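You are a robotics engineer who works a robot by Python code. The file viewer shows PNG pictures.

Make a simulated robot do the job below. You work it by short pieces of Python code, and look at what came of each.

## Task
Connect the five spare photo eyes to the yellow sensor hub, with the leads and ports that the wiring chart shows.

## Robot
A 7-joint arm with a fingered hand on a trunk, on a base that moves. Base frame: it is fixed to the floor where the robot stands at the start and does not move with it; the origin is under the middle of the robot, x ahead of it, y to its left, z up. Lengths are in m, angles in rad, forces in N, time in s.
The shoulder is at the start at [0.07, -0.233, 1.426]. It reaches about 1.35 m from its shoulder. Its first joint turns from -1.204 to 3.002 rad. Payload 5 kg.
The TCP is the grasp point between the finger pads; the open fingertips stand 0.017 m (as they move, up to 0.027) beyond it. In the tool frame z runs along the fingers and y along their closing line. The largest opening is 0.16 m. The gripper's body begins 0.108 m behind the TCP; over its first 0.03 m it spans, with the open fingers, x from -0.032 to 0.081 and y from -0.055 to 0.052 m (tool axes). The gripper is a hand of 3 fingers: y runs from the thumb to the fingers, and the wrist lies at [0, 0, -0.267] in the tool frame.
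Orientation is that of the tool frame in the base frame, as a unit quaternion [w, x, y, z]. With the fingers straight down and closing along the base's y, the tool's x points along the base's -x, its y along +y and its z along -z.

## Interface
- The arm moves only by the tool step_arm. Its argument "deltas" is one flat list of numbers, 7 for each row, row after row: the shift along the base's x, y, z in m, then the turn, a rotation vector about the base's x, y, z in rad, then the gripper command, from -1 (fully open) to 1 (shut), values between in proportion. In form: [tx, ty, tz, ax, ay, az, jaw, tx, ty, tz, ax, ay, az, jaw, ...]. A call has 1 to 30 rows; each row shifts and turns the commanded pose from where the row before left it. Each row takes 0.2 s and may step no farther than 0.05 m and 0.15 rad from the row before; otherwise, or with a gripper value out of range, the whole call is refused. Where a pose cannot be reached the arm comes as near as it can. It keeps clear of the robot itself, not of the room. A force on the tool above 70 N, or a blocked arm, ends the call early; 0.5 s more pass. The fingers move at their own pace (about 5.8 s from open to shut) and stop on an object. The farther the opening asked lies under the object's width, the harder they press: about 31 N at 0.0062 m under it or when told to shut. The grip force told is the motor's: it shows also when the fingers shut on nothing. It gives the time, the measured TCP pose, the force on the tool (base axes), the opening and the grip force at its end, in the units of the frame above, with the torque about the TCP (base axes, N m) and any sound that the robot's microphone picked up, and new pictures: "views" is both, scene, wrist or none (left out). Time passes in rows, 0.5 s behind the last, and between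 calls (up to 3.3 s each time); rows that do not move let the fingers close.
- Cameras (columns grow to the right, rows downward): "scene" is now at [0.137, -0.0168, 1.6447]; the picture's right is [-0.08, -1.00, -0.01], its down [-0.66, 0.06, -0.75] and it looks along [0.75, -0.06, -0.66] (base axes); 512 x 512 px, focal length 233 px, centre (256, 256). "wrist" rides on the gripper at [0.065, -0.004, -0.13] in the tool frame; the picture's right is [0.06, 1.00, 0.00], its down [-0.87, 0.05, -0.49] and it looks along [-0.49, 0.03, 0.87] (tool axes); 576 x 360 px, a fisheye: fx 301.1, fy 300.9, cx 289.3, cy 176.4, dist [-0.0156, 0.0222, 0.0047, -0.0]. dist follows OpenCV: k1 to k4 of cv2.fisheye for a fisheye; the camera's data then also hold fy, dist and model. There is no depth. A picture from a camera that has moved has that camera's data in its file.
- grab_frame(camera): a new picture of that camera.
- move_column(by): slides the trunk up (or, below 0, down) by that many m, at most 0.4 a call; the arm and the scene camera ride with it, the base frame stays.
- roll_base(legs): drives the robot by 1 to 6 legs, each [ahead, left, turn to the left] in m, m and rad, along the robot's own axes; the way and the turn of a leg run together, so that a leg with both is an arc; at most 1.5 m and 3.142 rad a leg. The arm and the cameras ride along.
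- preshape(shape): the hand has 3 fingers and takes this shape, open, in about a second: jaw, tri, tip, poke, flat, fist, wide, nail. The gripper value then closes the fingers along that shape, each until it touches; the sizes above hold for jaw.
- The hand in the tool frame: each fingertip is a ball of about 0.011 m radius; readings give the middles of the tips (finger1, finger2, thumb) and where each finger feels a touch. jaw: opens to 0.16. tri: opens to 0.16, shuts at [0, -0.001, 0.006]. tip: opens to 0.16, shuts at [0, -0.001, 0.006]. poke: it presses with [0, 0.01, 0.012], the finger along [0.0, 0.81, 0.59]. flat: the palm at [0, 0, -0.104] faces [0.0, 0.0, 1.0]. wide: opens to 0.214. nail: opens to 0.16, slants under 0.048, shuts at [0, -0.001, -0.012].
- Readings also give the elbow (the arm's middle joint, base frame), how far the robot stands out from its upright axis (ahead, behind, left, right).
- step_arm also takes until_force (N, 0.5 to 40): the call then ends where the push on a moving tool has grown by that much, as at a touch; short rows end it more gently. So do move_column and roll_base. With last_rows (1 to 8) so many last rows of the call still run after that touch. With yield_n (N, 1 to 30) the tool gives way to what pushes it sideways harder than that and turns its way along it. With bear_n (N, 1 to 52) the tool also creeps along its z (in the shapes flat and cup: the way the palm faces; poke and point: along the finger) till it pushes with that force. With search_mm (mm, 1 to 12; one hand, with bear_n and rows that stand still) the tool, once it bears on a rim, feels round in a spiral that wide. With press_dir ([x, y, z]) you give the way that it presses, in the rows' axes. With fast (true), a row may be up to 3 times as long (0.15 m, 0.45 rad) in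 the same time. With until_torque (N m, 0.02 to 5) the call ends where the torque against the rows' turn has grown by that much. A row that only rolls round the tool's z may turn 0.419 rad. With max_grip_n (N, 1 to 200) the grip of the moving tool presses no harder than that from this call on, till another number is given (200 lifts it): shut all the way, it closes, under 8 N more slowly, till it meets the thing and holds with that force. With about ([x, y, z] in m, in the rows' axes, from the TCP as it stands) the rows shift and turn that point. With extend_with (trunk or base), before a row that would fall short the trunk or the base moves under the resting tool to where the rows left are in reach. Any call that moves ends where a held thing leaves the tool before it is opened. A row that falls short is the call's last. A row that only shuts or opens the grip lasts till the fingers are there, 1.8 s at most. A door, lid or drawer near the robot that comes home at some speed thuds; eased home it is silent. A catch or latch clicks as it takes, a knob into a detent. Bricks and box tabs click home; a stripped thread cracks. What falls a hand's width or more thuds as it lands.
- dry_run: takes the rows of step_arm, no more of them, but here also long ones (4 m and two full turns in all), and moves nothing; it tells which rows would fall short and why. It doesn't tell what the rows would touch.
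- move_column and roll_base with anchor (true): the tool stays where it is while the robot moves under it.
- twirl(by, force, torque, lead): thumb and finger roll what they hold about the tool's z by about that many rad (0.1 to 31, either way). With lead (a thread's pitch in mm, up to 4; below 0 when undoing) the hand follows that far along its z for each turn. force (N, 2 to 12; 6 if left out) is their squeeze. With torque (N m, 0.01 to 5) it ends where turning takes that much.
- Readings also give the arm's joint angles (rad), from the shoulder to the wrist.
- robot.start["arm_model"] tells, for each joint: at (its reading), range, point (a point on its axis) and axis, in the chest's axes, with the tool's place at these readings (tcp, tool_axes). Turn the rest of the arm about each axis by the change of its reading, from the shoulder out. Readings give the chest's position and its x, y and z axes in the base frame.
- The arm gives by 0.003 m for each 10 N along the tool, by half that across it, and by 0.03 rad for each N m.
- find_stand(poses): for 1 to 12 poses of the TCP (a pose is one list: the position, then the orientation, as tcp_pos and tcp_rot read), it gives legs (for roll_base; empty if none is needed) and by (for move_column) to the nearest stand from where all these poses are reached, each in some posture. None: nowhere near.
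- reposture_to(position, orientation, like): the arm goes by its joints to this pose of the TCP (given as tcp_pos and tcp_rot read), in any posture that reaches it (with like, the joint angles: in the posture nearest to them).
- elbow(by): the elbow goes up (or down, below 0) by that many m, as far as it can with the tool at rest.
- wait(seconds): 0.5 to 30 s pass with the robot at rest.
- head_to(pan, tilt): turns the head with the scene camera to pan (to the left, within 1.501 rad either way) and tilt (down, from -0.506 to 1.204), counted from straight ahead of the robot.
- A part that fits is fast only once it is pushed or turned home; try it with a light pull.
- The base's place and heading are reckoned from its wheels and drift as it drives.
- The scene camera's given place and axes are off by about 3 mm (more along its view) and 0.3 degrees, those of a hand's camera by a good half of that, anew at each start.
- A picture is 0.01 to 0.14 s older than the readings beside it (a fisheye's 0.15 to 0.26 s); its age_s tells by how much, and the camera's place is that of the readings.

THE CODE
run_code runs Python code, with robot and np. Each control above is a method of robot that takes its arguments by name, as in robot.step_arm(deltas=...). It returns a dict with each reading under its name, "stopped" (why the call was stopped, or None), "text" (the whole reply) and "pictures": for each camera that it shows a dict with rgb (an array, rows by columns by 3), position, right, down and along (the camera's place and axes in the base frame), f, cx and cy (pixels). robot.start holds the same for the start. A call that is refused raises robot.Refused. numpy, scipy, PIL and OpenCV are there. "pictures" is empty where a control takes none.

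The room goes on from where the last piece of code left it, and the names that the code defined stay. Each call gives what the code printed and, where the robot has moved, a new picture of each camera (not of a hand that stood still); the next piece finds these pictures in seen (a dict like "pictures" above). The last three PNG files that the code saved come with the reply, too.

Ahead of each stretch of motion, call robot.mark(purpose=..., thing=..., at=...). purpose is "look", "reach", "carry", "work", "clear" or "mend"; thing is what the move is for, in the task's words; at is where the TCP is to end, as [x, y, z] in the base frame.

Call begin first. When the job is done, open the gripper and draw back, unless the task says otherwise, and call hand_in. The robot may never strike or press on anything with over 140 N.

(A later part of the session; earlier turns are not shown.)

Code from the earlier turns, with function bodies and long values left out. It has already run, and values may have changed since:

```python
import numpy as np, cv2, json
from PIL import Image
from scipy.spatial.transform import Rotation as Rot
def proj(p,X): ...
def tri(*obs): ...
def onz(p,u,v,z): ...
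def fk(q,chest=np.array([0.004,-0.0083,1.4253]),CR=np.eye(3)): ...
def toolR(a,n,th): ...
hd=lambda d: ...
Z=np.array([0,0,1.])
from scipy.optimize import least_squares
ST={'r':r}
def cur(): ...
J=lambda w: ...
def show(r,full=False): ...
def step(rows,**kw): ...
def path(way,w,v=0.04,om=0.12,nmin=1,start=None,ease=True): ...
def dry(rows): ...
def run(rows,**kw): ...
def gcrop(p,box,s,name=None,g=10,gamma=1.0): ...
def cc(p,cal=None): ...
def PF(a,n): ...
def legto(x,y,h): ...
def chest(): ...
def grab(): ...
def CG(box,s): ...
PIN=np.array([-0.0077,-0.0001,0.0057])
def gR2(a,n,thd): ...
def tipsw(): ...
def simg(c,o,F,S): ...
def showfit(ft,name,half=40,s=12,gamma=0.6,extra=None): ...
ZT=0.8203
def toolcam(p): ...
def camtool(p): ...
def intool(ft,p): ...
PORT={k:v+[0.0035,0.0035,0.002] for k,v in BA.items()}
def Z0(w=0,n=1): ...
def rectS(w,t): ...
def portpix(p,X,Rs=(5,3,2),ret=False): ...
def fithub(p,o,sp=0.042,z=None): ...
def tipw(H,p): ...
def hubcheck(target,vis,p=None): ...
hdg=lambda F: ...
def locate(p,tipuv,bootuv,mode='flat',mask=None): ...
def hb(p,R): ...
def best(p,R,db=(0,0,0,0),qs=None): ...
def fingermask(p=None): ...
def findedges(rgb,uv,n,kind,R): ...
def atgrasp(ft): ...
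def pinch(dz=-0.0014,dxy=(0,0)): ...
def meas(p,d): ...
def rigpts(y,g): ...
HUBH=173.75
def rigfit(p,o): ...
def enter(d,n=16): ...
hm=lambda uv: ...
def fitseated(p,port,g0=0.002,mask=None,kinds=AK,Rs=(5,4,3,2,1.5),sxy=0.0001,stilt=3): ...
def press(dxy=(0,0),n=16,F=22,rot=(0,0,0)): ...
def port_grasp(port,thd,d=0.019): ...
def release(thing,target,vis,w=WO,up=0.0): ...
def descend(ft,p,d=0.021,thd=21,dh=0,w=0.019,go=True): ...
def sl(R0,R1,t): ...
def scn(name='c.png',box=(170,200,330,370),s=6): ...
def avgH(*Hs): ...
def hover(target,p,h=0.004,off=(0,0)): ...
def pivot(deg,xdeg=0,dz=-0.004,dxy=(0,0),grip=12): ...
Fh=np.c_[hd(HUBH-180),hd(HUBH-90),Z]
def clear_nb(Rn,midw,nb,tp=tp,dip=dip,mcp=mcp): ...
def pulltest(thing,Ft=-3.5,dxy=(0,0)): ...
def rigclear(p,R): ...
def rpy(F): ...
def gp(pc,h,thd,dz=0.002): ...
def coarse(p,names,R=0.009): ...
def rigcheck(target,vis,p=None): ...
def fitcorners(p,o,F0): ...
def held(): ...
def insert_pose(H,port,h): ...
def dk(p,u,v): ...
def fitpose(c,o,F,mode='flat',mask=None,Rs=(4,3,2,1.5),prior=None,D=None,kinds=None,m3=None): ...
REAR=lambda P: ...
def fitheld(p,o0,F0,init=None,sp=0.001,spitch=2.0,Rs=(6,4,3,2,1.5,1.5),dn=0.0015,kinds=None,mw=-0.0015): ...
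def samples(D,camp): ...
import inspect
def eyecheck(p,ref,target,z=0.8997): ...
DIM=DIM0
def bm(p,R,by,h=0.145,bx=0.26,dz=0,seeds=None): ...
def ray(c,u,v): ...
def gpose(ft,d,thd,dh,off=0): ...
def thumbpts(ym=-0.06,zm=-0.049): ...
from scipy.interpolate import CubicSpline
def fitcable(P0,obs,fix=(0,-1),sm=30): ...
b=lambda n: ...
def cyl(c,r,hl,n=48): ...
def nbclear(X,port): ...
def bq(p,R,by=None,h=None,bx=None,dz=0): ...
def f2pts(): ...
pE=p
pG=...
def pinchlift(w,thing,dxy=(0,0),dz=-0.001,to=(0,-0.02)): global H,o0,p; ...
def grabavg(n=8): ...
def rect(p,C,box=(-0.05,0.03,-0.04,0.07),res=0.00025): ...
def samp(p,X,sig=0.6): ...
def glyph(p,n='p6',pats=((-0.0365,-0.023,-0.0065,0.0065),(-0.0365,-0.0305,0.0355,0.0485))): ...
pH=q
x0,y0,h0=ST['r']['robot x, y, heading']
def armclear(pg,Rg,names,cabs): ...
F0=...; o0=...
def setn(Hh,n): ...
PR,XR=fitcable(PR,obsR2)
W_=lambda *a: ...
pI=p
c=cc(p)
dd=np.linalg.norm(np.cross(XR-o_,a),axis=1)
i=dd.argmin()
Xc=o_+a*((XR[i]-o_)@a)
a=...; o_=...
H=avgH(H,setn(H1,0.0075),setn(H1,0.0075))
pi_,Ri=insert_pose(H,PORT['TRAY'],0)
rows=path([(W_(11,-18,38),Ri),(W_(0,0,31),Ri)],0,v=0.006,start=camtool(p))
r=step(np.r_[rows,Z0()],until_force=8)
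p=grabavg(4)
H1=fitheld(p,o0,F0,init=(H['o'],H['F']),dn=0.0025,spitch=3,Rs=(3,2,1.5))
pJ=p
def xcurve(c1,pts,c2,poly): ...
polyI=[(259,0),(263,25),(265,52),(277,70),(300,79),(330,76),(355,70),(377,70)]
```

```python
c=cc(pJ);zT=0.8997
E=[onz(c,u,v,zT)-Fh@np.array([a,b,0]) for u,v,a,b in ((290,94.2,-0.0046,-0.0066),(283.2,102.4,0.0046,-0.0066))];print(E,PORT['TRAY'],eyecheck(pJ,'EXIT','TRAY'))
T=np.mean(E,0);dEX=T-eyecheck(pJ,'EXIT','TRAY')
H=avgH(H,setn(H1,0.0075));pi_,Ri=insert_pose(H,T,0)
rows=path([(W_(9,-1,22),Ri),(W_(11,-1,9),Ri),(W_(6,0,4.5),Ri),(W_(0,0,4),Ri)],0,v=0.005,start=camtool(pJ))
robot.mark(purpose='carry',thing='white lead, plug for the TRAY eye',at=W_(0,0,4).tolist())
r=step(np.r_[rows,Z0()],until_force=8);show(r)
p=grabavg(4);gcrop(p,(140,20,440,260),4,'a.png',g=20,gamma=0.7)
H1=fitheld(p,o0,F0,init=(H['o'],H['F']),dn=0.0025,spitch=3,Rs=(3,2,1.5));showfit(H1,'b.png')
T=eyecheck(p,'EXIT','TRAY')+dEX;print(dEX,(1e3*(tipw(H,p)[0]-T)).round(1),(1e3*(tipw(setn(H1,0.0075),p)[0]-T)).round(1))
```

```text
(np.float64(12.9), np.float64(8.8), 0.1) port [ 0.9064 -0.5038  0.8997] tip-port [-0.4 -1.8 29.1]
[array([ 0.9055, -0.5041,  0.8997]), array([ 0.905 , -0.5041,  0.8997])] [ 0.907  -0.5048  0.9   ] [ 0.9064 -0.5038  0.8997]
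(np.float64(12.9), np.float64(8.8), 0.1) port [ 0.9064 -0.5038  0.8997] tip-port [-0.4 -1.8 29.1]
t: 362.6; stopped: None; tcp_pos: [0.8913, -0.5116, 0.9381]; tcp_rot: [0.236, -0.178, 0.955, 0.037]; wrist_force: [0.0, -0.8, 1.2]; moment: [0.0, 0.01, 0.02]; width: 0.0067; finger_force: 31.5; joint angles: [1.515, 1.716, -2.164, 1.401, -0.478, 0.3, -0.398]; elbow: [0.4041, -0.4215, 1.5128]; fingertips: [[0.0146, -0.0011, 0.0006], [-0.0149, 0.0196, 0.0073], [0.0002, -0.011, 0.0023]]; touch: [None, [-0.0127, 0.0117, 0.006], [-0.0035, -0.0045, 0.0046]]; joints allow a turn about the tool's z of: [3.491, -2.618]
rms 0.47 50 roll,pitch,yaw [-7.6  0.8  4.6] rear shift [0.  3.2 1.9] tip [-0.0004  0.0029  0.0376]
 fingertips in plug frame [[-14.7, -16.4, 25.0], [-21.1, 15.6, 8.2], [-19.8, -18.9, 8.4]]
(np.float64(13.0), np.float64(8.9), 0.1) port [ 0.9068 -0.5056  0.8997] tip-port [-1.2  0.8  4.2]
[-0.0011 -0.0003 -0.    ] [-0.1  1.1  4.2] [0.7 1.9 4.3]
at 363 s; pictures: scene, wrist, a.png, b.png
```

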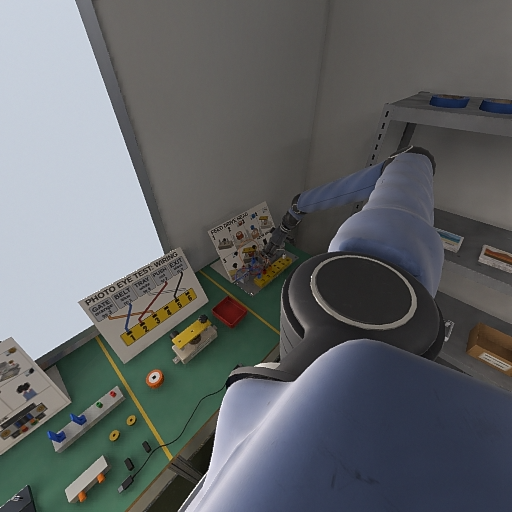

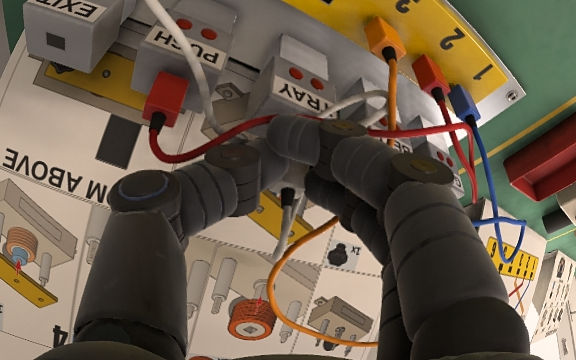

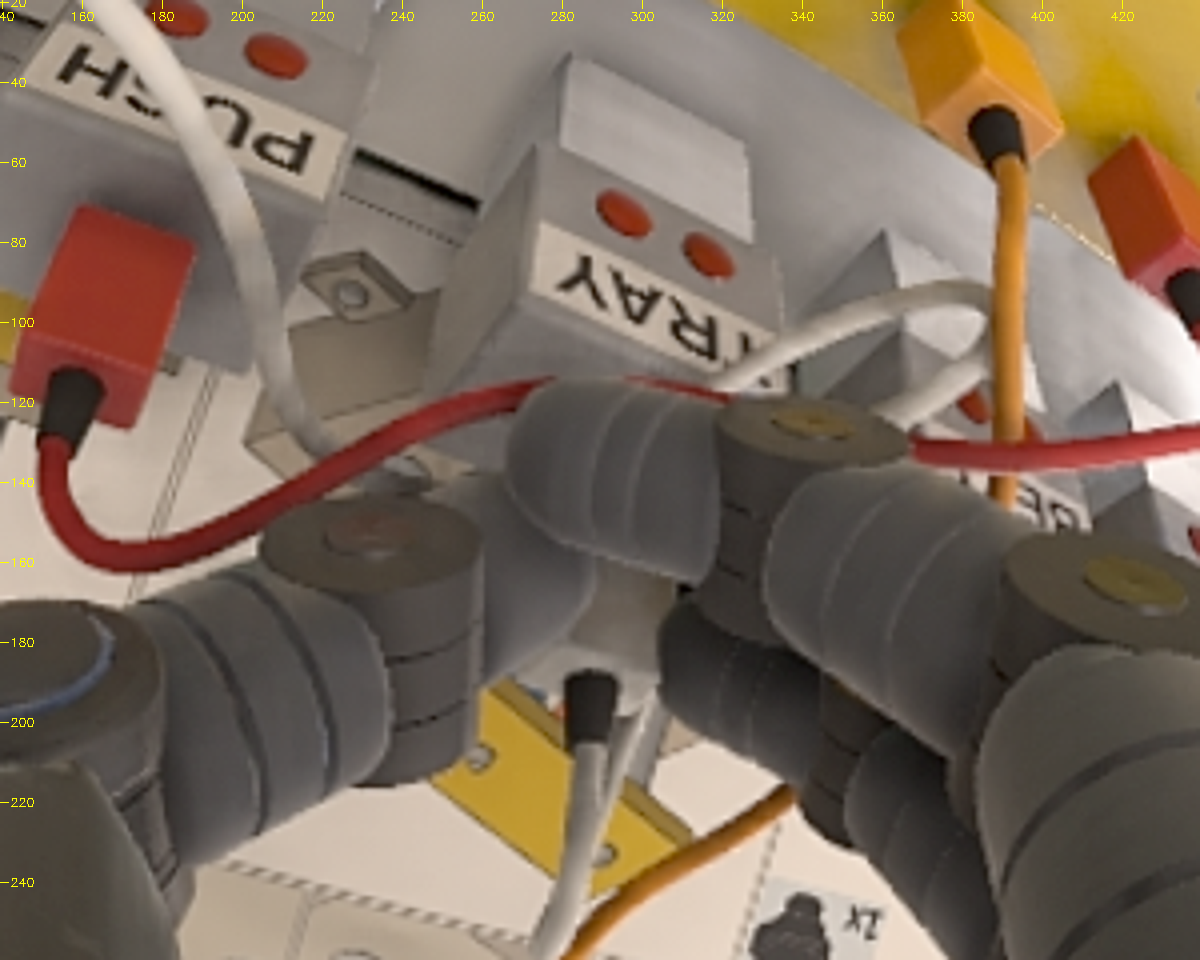

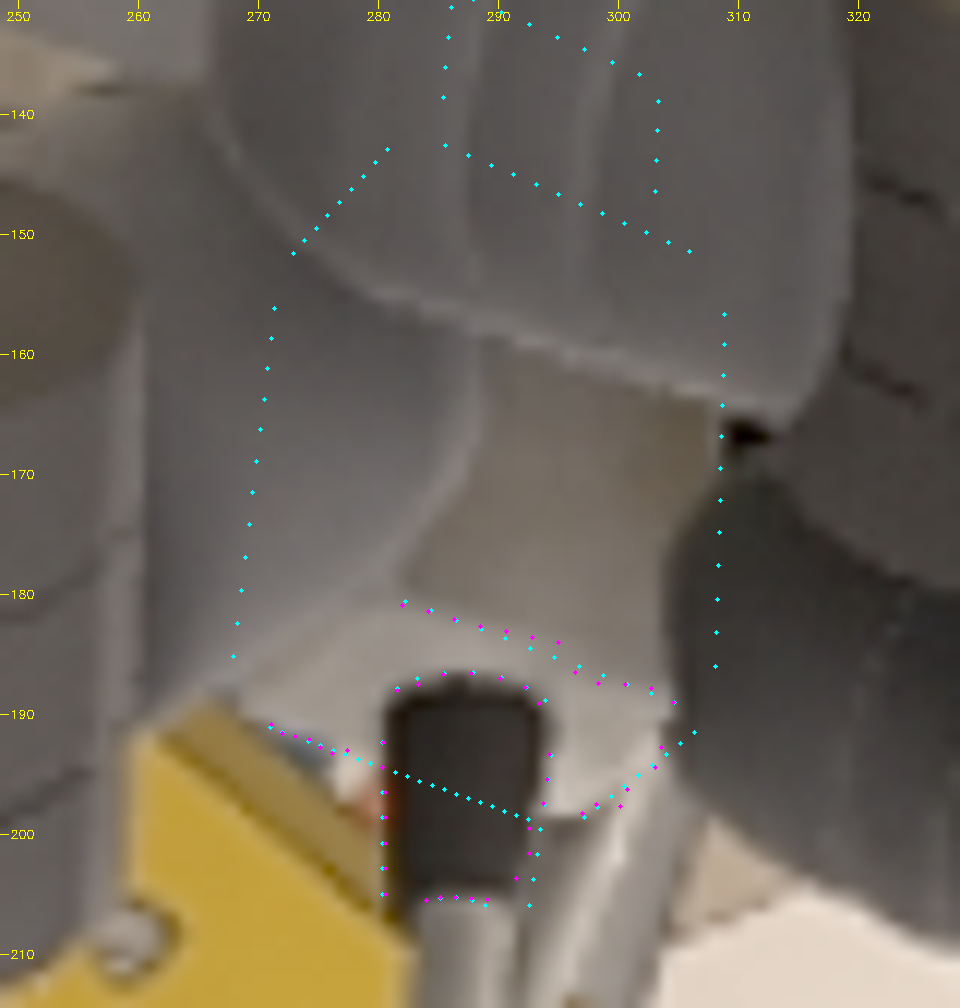

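```python
robot.mark(purpose='work',thing='white lead, plug into the TRAY eye',at=insert_pose(H,T,-0.012)[0].tolist())
r=step([[-0.0003,-0.0014,-0.0005,0,0,0,1]]+[[0,0,-0.001,0,0,0,1]]*15,until_force=6);show(r)
def chk(ref='EXIT',tg='TRAY'):
    global p,T
    p=grabavg(3);T=eyecheck(p,ref,tg)+dEX;print('tip',(1e3*(tipw(H,p)[0]-T)).round(1),'fingers',(1e3*(tipsw()-T)@Fh).round(1).tolist())
    gcrop(p,(140,20,440,260),4,'a.png',g=20,gamma=0.7)
chk()
```

```text
t: 365.2; stopped: stopped in row 11: the force on the tool changed by as much as was asked; the commanded pose now lies on the row's line, as far along as the tool got; tcp_pos: [0.8906, -0.5151, 0.9322]; tcp_rot: [0.236, -0.177, 0.955, 0.037]; wrist_force: [-0.8, -1.4, 1.0]; moment: [-0.03, 0.0, 0.02]; width: 0.0028; finger_force: 30.8; joint angles: [1.449, 1.7, -2.133, 1.389, -0.44, 0.312, -0.379]; elbow: [0.4095, -0.4237, 1.5186]; fingertips: [[0.0156, 0.0017, 0.0005], [-0.0148, 0.0046, 0.0024], [0.0003, -0.0047, 0.0007]]; joints allow a turn about the tool's z of: [3.491, -2.618]; stopped in row 11: the force on the tool changed by as much as was asked; the commanded pose now lies on the row's line, as far along as the tool got
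(np.float64(12.9), np.float64(9.0), 0.13) port [ 0.907  -0.5058  0.8997] tip-port [-2.3 -1.9 -2.3]
tip [-1.2 -1.6 -2.3] fingers [[-27.0, -15.4, 24.8], [-3.7, -0.0, 37.2], [-12.0, -14.8, 31.8]]
at 365 s; pictures: scene, wrist, a.png
```

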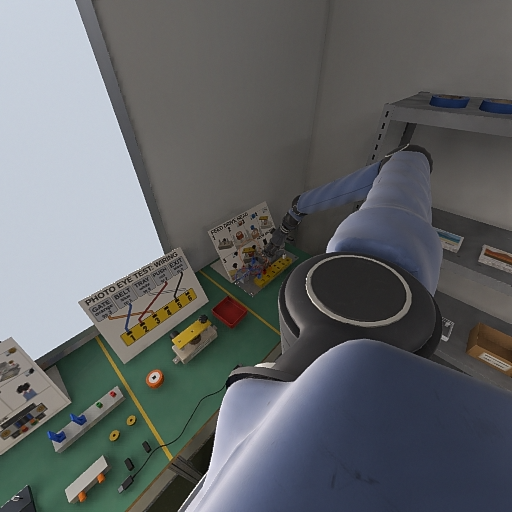

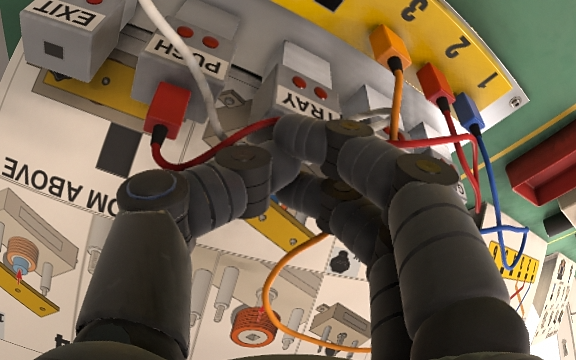

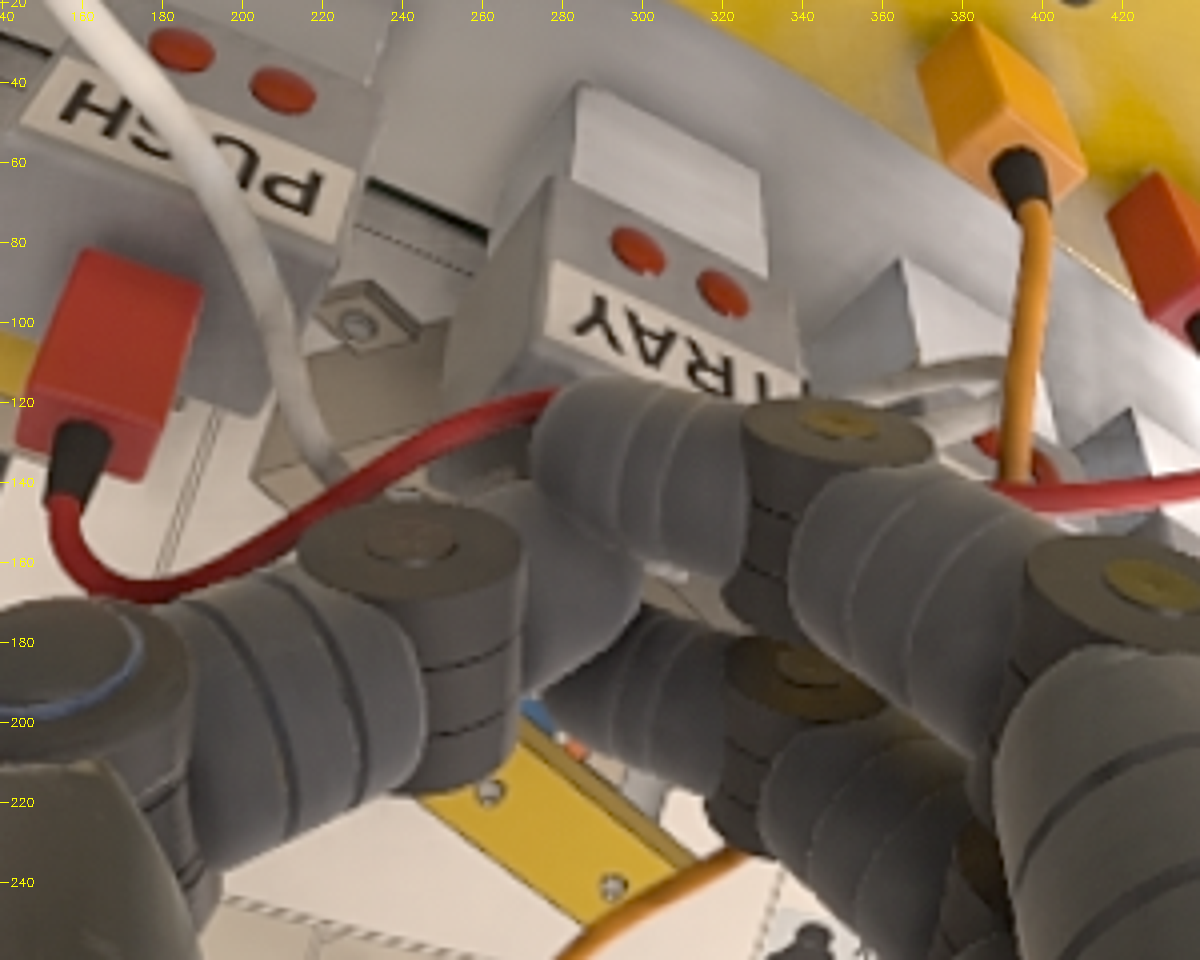

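```python
p0,R0=cur()
robot.mark(purpose='mend',thing='white lead, slipped plug for the TRAY eye',at=(p0+[0.005,-0.01,0.085]).tolist())
rows=path([(p0+[0.002,-0.002,0.03],R0),(p0+[0.005,-0.012,0.085],R0)],0.0,v=0.012)
rows[3:,6]=J(0.022)
r=step(np.r_[rows,Z0(0.022)]);show(r)
p=grabavg(4);gcrop(p,(100,0,500,300),3,'a.png',g=50,gamma=0.7);sC=scn('c.png',box=(225,215,300,290),s=14)
```

```text
t: 367.8; stopped: None; tcp_pos: [0.8957, -0.5258, 1.0177]; tcp_rot: [0.236, -0.177, 0.955, 0.037]; wrist_force: [-0.4, 0.2, 0.4]; moment: [0.02, 0.04, -0.03]; width: 0.0222; finger_force: 0.2; joint angles: [1.504, 1.78, -1.955, 1.429, -0.689, 0.293, -0.466]; elbow: [0.3689, -0.4261, 1.5234]; fingertips: [[0.0155, 0.0218, 0.006], [-0.0153, 0.0224, 0.0069], [0.0004, -0.0225, 0.0052]]; joints allow a turn about the tool's z of: [3.665, -2.618]
at 368 s; pictures: scene, wrist, a.png, c.png
```

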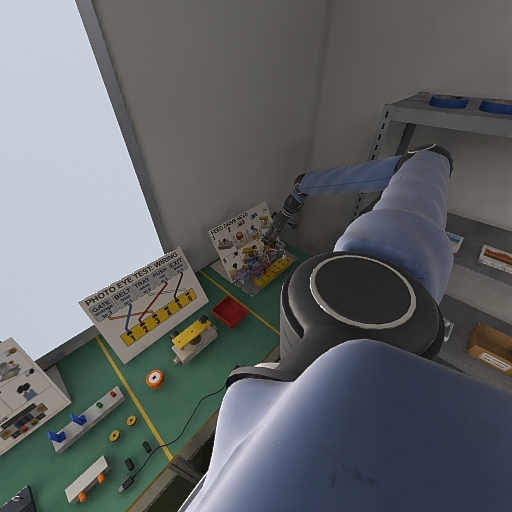

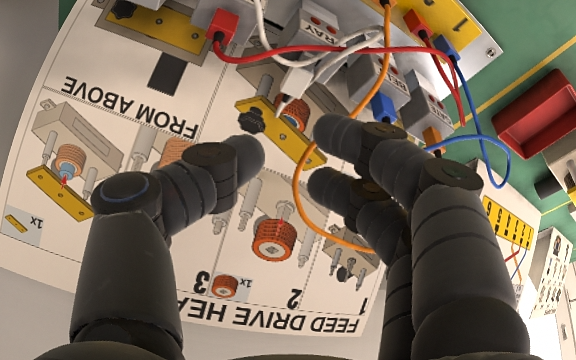

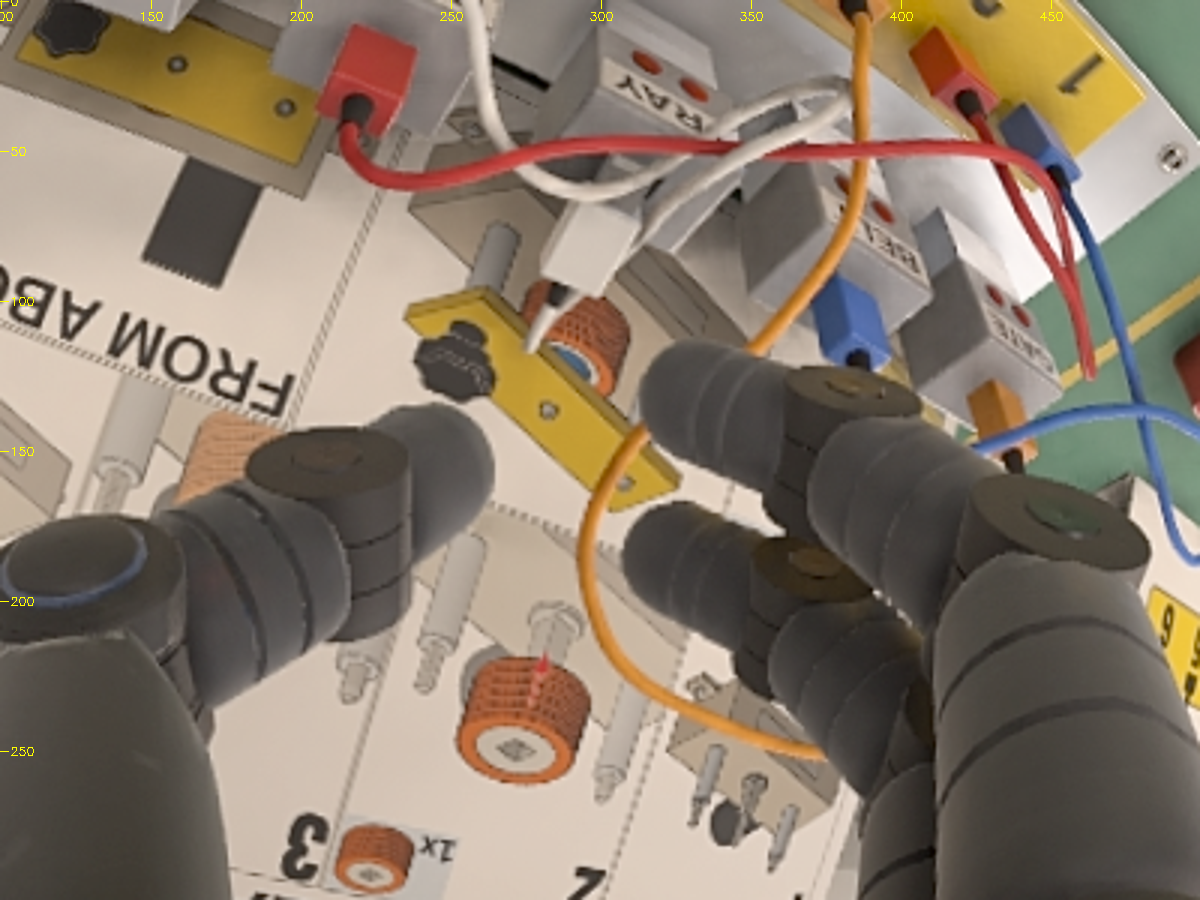

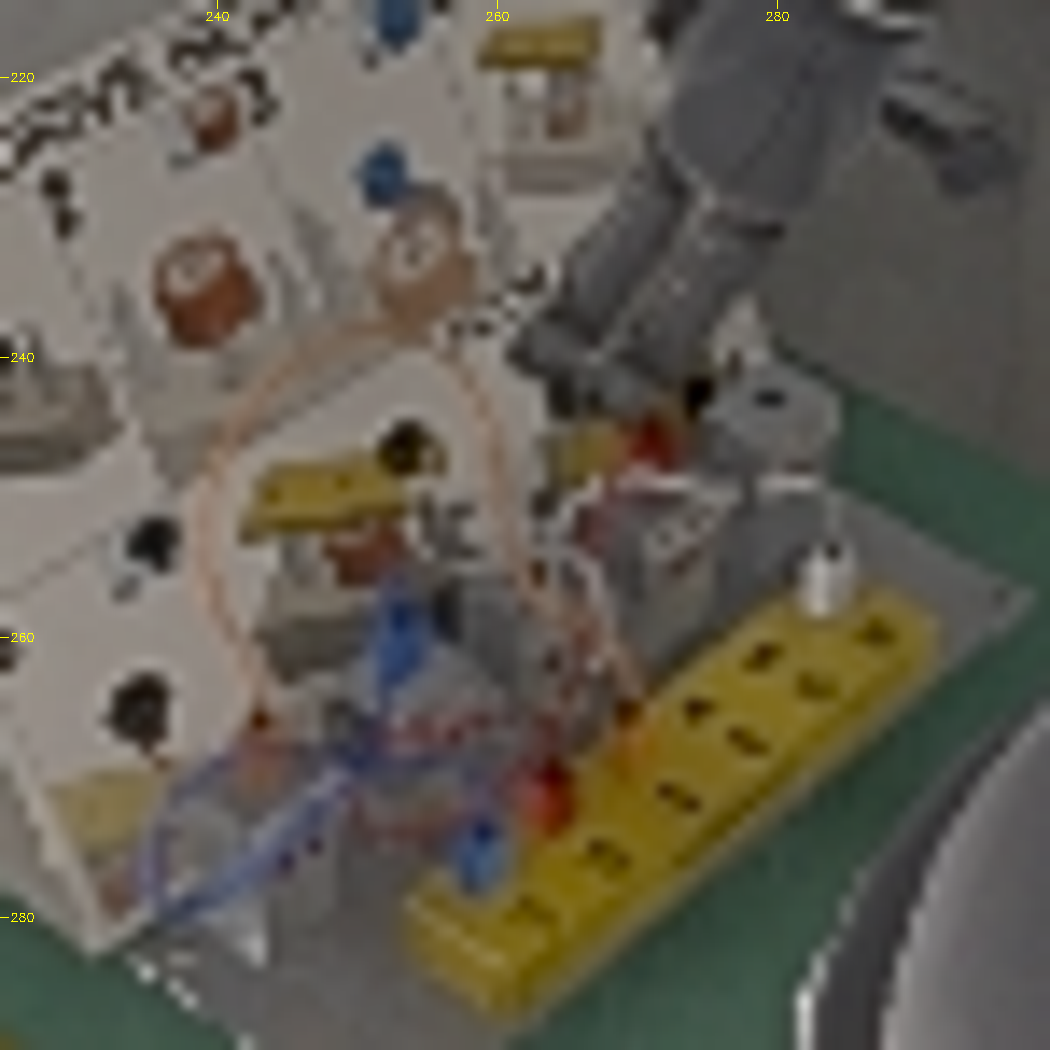

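```python
pK=grabavg(10);im=gcrop(pK,(255,35,355,125),11,gamma=1.0);im=np.clip((im.astype(float)-50)*1.5,0,255).astype(np.uint8)
c=cc(pK);TT=np.array([0.9057,-0.505,0.8997])
for a in (-1,1):
  for b_ in (-1,1):
    for sx,sy in ((0.0046,0.0066),(0.0155,0.0235)):
      uv=proj(c,TT+Fh@[a*sx,b_*sy,0]);cv2.circle(im,tuple(int(x) for x in (uv-[255,35]+.5)*11),3,(0,255,255),-1)
Image.fromarray(im).save('a.png')
```

```text
at 368 s; pictures: a.png
```

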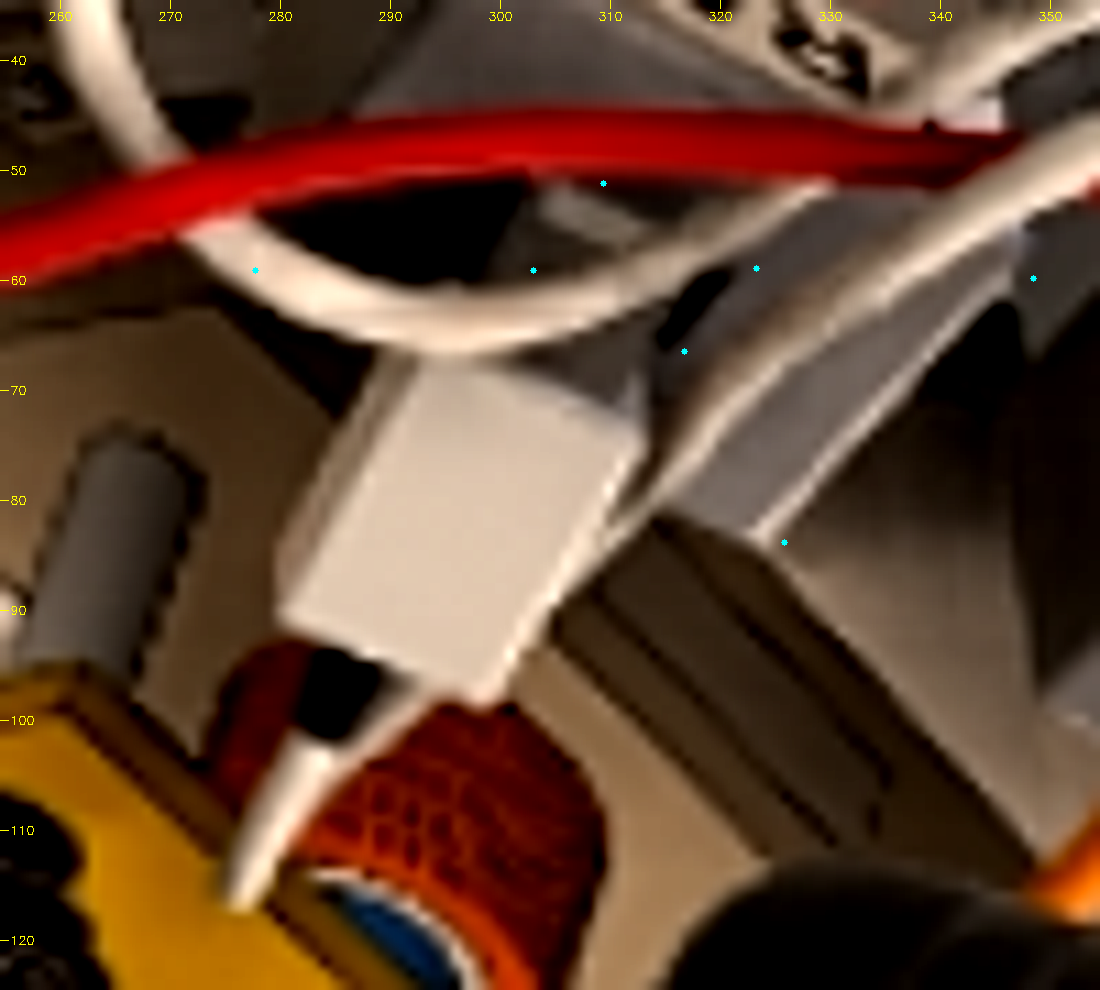

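```python
L_,W2,T2=DIM['L'],DIM['W']/2-0.0002,DIM['T']/2-0.0002
sK=sC;offK=np.mean([np.array(uv)-proj(sK,PORT[n]) for n,uv in (('p4',(274.2,265.2)),('p5',(278.9,261.2)),('EXIT',(279.3,242.9)))],0);print(offK)
obsK=[((0,W2,T2),(313.2,75)),((-L_,W2,T2),(299.5,99.5)),((-L_,-W2,T2),(280,89.7)),((0,-W2,T2),(293.5,65.5)),((-L_,-W2,-T2),(279.7,84.5)),((-L_-0.01,0,0.002),(282.8,101.5))]
for th in (40,60,85):
    a=-hd(HUBH+180)*np.sin(np.radians(th))-Z*np.cos(np.radians(th));n=hd(HUBH)*np.cos(np.radians(th))+Z*np.sin(np.radians(th));Fi=PF(a,n)
    f_=lambda x:np.concatenate([proj(c,x[:3]+Fi@Rot.from_rotvec(x[3:]).as_matrix()@np.array(k))-uv for k,uv in obsK])
    s=least_squares(f_,np.r_[TT+[0.01,0,0.008],0,0,0],x_scale=[.001]*3+[.03]*3);Fk=Fi@Rot.from_rotvec(s.x[3:]).as_matrix()
    f=fitpose(c,s.x[:3],Fk,'free',Rs=(2,1.5,1.5),mask=lambda uv:(uv[:,1]>68)&~((uv[:,0]>303)&(uv[:,1]>81)&(uv[:,1]<92)))
    for o_,F_,e in ((s.x[:3],Fk,s.cost),(f['o'],f['F'],f['rms'])):
        print(th,(1e3*(o_-TT)@Fh).round(1),rpy(F_),round(e,2),'tip',(1e3*(o_+0.012*F_[:,0]-TT)@Fh).round(1),'boot in scene',(proj(sK,o_-0.031*F_[:,0])+offK).round(1))
showfit(f,'a.png');gcrop(sK,(245,238,275,265),32,'c.png',g=5,gamma=0.7)
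```

```text
[ 1.6904 -0.0409]
40 [12.2 -1.3 -1.5] [177.2 -13.3   4.3] 2.07 tip [ 0.5 -2.  -4.3] boot in scene [256.8 251.5]
40 [ 6.8 -4.7  6.8] [179.4 -10.1   4. ] 0.26 tip [-4.9 -5.9  4.7] boot in scene [257.8 250.8]
60 [12.2 -1.3 -1.5] [177.2 -13.3   4.3] 2.07 tip [ 0.5 -2.  -4.3] boot in scene [256.8 251.5]
60 [ 6.8 -4.7  6.8] [179.4 -10.1   4. ] 0.26 tip [-4.9 -5.9  4.7] boot in scene [257.8 250.8]
85 [12.2 -1.3 -1.5] [177.2 -13.3   4.3] 2.07 tip [ 0.5 -2.  -4.3] boot in scene [256.8 251.5]
85 [ 6.8 -4.7  6.8] [179.4 -10.1   4. ] 0.26 tip [-4.9 -5.9  4.7] boot in scene [257.8 250.8]
at 368 s; pictures: a.png, c.png
```

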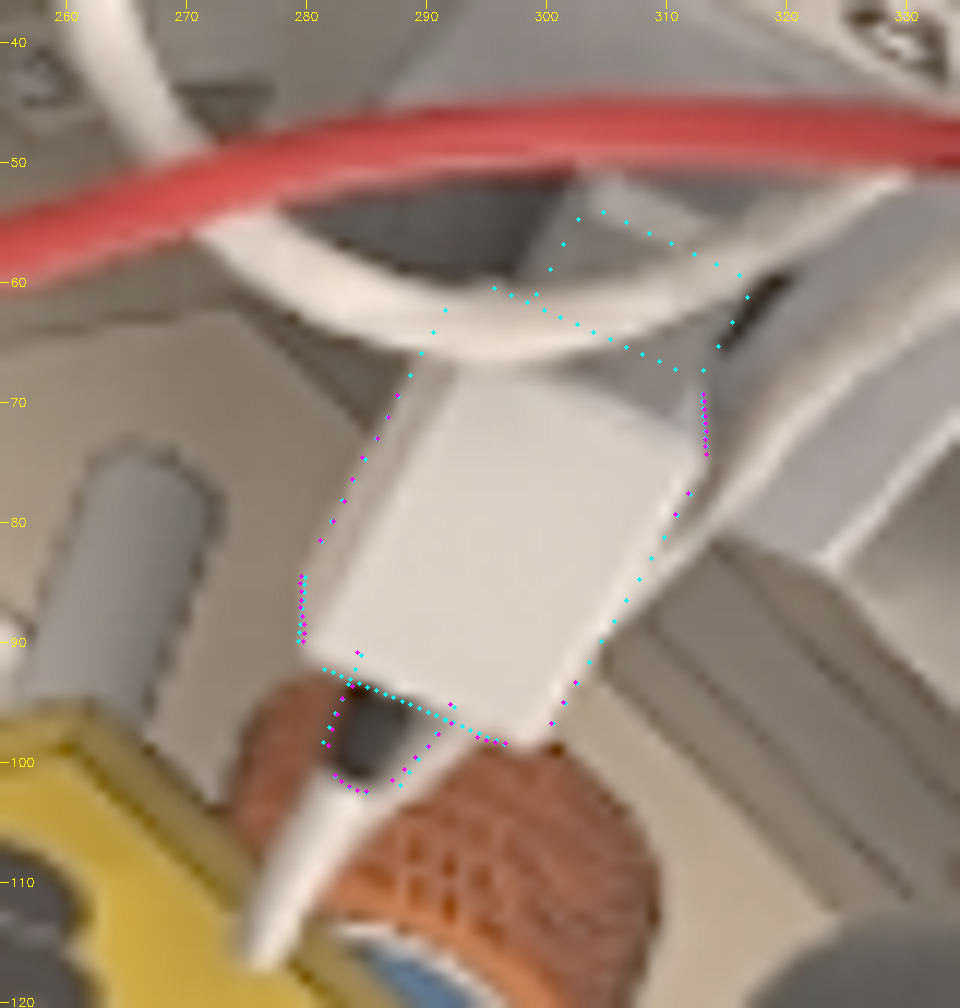

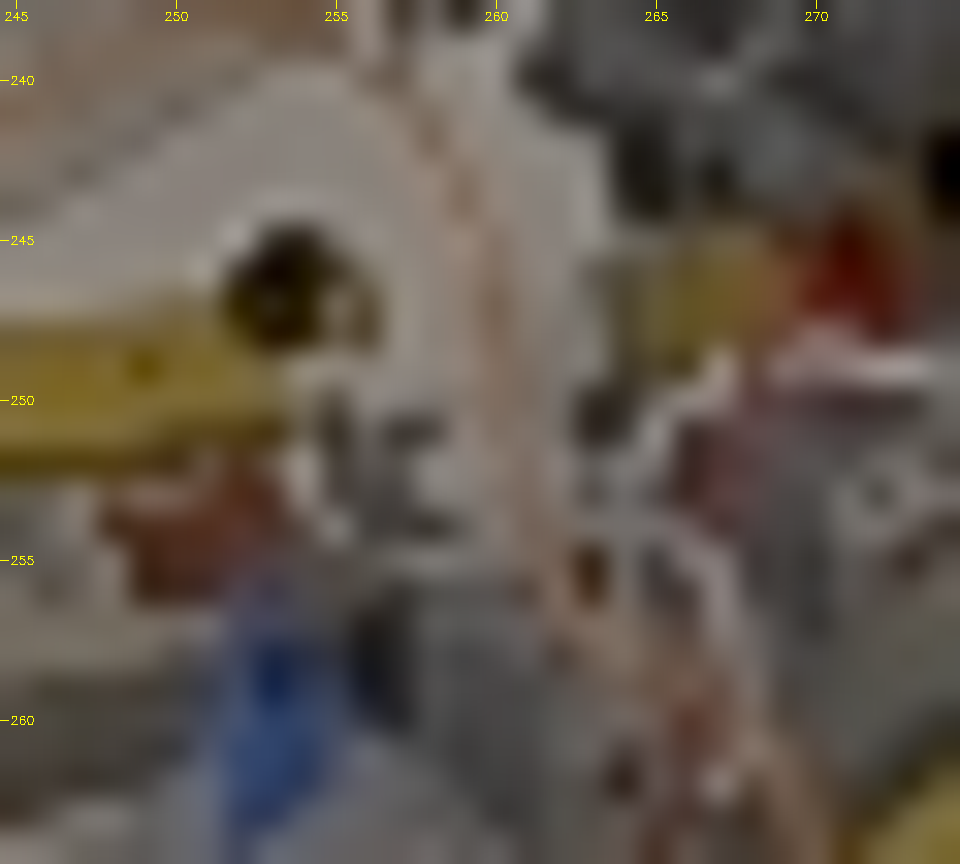

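```python
ftK=f
S_=[tri((cc(pK),282.7,136.7),(cc(pG),201.5,130),(cc(pE),194.5,127),(cc(pH),302.5,311)),
tri((cc(pK),251,120),(cc(pG),168,115),(cc(pH),279,302),(cc(pE),157,107)),
tri((cc(pK),271.3,249),(cc(pI),293,278.5),(cc(pJ),257,302.5)),
tri((cc(pK),159,21.3),(cc(pI),154.5,39.5),(cc(pJ),123.3,55.7),(cc(pG),91,16))]
for X,e in S_:
    u=(X-TT)@Fh;print((1e3*u).round(1),e,'model sign x',round(1e3*(0.032+(X[2]-ZT)*np.tan(np.radians(30))),1))
def gfree(o,F,d,nn,thd):
    R=gR2(F[:,0],F[:,2],thd);P=o-d*F[:,0]+nn*F[:,2];return P-R@PIN,R
def signclear(X): u=(X-TT)@Fh;return ((0.032+(X[...,2]-ZT)*np.tan(np.radians(30)))-u[...,0])*np.cos(np.radians(30))
for th in (50,55,58):
    pg,Rg=gfree(ftK['o'],ftK['F'],0.020,0.004,th)
    b_=bq(pg,Rg);ch,CR=chest();Jt=np.array(fk(b_[0],ch,CR)[2])[4:]
    print(th,(1e3*signclear(pg+np.array([[-0.032,-0.055,-0.108],[-0.032,-0.055,-0.167],[-0.013,-0.072,-0.05],[-0.028,-0.03,-0.108]])@Rg.T)).round(1),b_,Jt.round(3).tolist())
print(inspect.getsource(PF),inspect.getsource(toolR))
```

```text
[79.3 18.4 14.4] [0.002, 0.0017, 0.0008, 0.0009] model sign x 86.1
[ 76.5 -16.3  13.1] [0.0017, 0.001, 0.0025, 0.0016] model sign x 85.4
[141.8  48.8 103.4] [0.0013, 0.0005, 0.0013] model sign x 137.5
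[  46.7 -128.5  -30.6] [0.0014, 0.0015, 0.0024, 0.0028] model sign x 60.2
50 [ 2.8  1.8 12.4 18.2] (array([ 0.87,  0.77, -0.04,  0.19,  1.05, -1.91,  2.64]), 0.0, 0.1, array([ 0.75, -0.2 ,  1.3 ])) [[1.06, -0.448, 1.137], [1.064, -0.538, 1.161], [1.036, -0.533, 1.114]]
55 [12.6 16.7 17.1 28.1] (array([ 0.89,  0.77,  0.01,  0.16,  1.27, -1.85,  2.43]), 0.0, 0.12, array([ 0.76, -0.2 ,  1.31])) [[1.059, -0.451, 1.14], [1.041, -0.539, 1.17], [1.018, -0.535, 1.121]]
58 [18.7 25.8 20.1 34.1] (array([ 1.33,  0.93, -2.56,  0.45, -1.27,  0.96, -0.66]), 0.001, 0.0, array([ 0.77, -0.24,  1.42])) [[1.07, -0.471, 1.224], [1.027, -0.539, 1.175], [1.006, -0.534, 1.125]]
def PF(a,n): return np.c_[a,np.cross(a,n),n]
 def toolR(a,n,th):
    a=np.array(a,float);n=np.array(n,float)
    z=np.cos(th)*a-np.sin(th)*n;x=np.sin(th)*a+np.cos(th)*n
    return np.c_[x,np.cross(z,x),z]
at 368 s; pictures: none, as the robot has not moved
```

```python
def signclear(X): u=(X-TT)@Fh;return ((0.068+u[...,2]*0.71)-u[...,0])/np.hypot(1,0.71)
for th in (50,52,54):
    pg,Rg=gfree(ftK['o'],ftK['F'],0.020,0.004,th)
    print(th,(1e3*signclear(pg+np.array([[-0.032,-0.055,-0.108],[-0.032,-0.055,-0.167],[-0.013,-0.072,-0.05],[-0.028,-0.03,-0.108],[-0.06,-0.03,-0.16]])@Rg.T)).round(1))
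pg,Rg=gfree(ftK['o'],ftK['F'],0.020,0.004,52)
pq,Rq=port_grasp(TT,35)
for by in (0.1,0.15,0.2,0.25):
    print(by,best(pg,Rg,(0.265-x0,by-y0,0,0)),best(pq,Rq,(0.265-x0,by-y0,0,0))[2:])
print(rpy(ftK['F']),Rg.round(2))
```

```text
50 [ 3.9  8.5  8.  19.4 -4.6]
52 [ 8.  14.5 10.  23.4  1.3]
54 [12.  20.6 11.9 27.4  7.2]
0.1 (array([ 1.56,  1.04, -2.31,  1.21, -1.33,  0.49, -0.13]), 0.0, 0.14, array([ 0.75, -0.54,  1.5 ])) (0.53, array([ 0.48, -0.68,  1.55]))
0.15 (array([ 1.54,  1.04, -2.33,  1.1 , -1.34,  0.52, -0.24]), 0.0, 0.12, array([ 0.75, -0.49,  1.5 ])) (0.6, array([ 0.47, -0.63,  1.57]))
0.2 (array([ 1.52,  1.02, -2.36,  0.97, -1.36,  0.57, -0.36]), 0.0, 0.11, array([ 0.75, -0.44,  1.49])) (0.67, array([ 0.47, -0.58,  1.58]))
0.25 (array([ 1.47,  0.99, -2.41,  0.81, -1.37,  0.66, -0.49]), 0.0, 0.09, array([ 0.77, -0.37,  1.47])) (0.76, array([ 0.47, -0.53,  1.59]))
[179.4 -10.1   4. ] [[-0.82 -0.3  -0.48]
 [-0.39  0.92  0.09]
 [ 0.41  0.26 -0.87]]
at 368 s; pictures: none, as the robot has not moved
```

```python
pg,Rg=gfree(ftK['o'],ftK['F'],0.020,0.004,54)
for h in (0.0,0.16,0.3):
    print(h,best(pg,Rg,(0.265-x0,0.22-y0,h-h0,0)))
p0,R0=cur();sh=np.array([0.265-x0,0.22-y0,0]);U_=lambda *a:TT+Fh@np.array(a)/1e3
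way=[(p0-sh,R0),(U_(5,-65,122)-sh,sl(R0,Rg,0.3)),(U_(45,-58,95)-sh,sl(R0,Rg,0.9)),(pg+Fh@[0.012,-0.01,0.04]-sh,Rg),(pg-sh,Rg)]
print(dry(path(way,0.022)))
```

```text
0.0 (array([ 1.51,  0.81, -2.39,  0.86, -1.34,  0.63, -0.4 ]), 0.0, 0.12, array([ 0.74, -0.41,  1.48]))
0.16 (array([ 1.5 ,  1.05, -2.33,  0.96, -1.35,  0.55, -0.38]), 0.0, 0.12, array([ 0.74, -0.43,  1.49]))
0.3 (array([ 1.47,  1.26, -2.25,  1.01, -1.36,  0.49, -0.4 ]), 0.0, 0.1, array([ 0.74, -0.43,  1.49]))
every row is in reach
fingertips at the last pose, as now bent (base frame): [[0.898, -0.361, 0.927], [0.924, -0.349, 0.916], [0.926, -0.396, 0.911]]
at 368 s; pictures: scene, wrist
```

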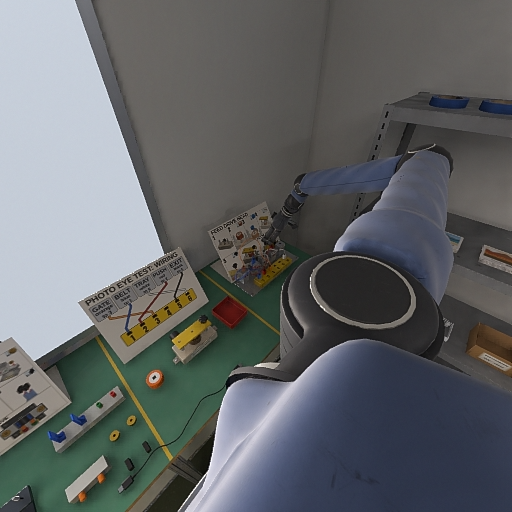

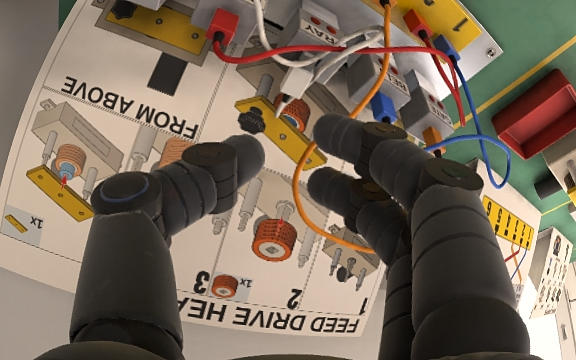

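```python
print('bench back edge',onz(sK,200,269,ZT))
robot.mark(purpose='mend',thing='white lead, slipped plug for the TRAY eye',at=pg.tolist())
r=robot.roll_base(legs=[legto(0.262,0.225,h0)]);ST['r']=r;show(r);print(r['robot x, y, heading'])
p0,R0=cur()
way=[(U_(25,-95,118),sl(R0,Rg,0.5)),(U_(45,-55,92),sl(R0,Rg,0.95)),(pg+Fh@[0.014,-0.012,0.048],Rg)]
rows=path(way,0.022,v=0.012,om=0.08);t=dry(rows);print(t)
if 'every row' in t and onz(sK,200,269,ZT)[0]>1.16:
    r=run(np.r_[rows,Z0(0.022)]);show(r)
    p=grabavg(4);gcrop(p,(100,0,500,300),3,'a.png',g=50,gamma=0.8);sC=scn('c.png',box=(170,170,320,320),s=6)
```

```text
bench back edge [ 1.1693 -0.2837  0.8203]
t: 369.7; stopped: None; tcp_pos: [0.8997, -0.6603, 1.019]; tcp_rot: [0.236, -0.178, 0.955, 0.036]; wrist_force: [1.1, 0.9, 0.9]; moment: [0.0, 0.0, 0.01]; width: 0.0222; finger_force: 0.2; joint angles: [1.506, 1.782, -1.953, 1.433, -0.691, 0.29, -0.466]; elbow: [0.37, -0.5596, 1.5264]; fingertips: [[0.0155, 0.0218, 0.006], [-0.0153, 0.0224, 0.0069], [0.0004, -0.0225, 0.0052]]
[0.2632, 0.2196, 0.157]
every row is in reach
fingertips at the last pose, as now bent (base frame): [[0.917, -0.514, 0.974], [0.942, -0.503, 0.963], [0.944, -0.55, 0.958]]
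t: 373.0; stopped: None; tcp_pos: [0.9398, -0.5282, 0.9683]; tcp_rot: [-0.215, -0.184, 0.955, 0.086]; wrist_force: [-0.1, -1.1, 0.1]; moment: [0.01, -0.01, -0.01]; width: 0.0222; finger_force: 0.1; joint angles: [1.562, 1.072, -2.3, 0.932, -1.442, 0.513, -0.449]; elbow: [0.7328, -0.4261, 1.5071]; fingertips: [[0.0155, 0.0218, 0.006], [-0.0153, 0.0224, 0.0069], [0.0004, -0.0225, 0.0052]]; joints allow a turn about the tool's z of: [3.491, -2.618]
at 373 s; pictures: scene, wrist, a.png, c.png
```

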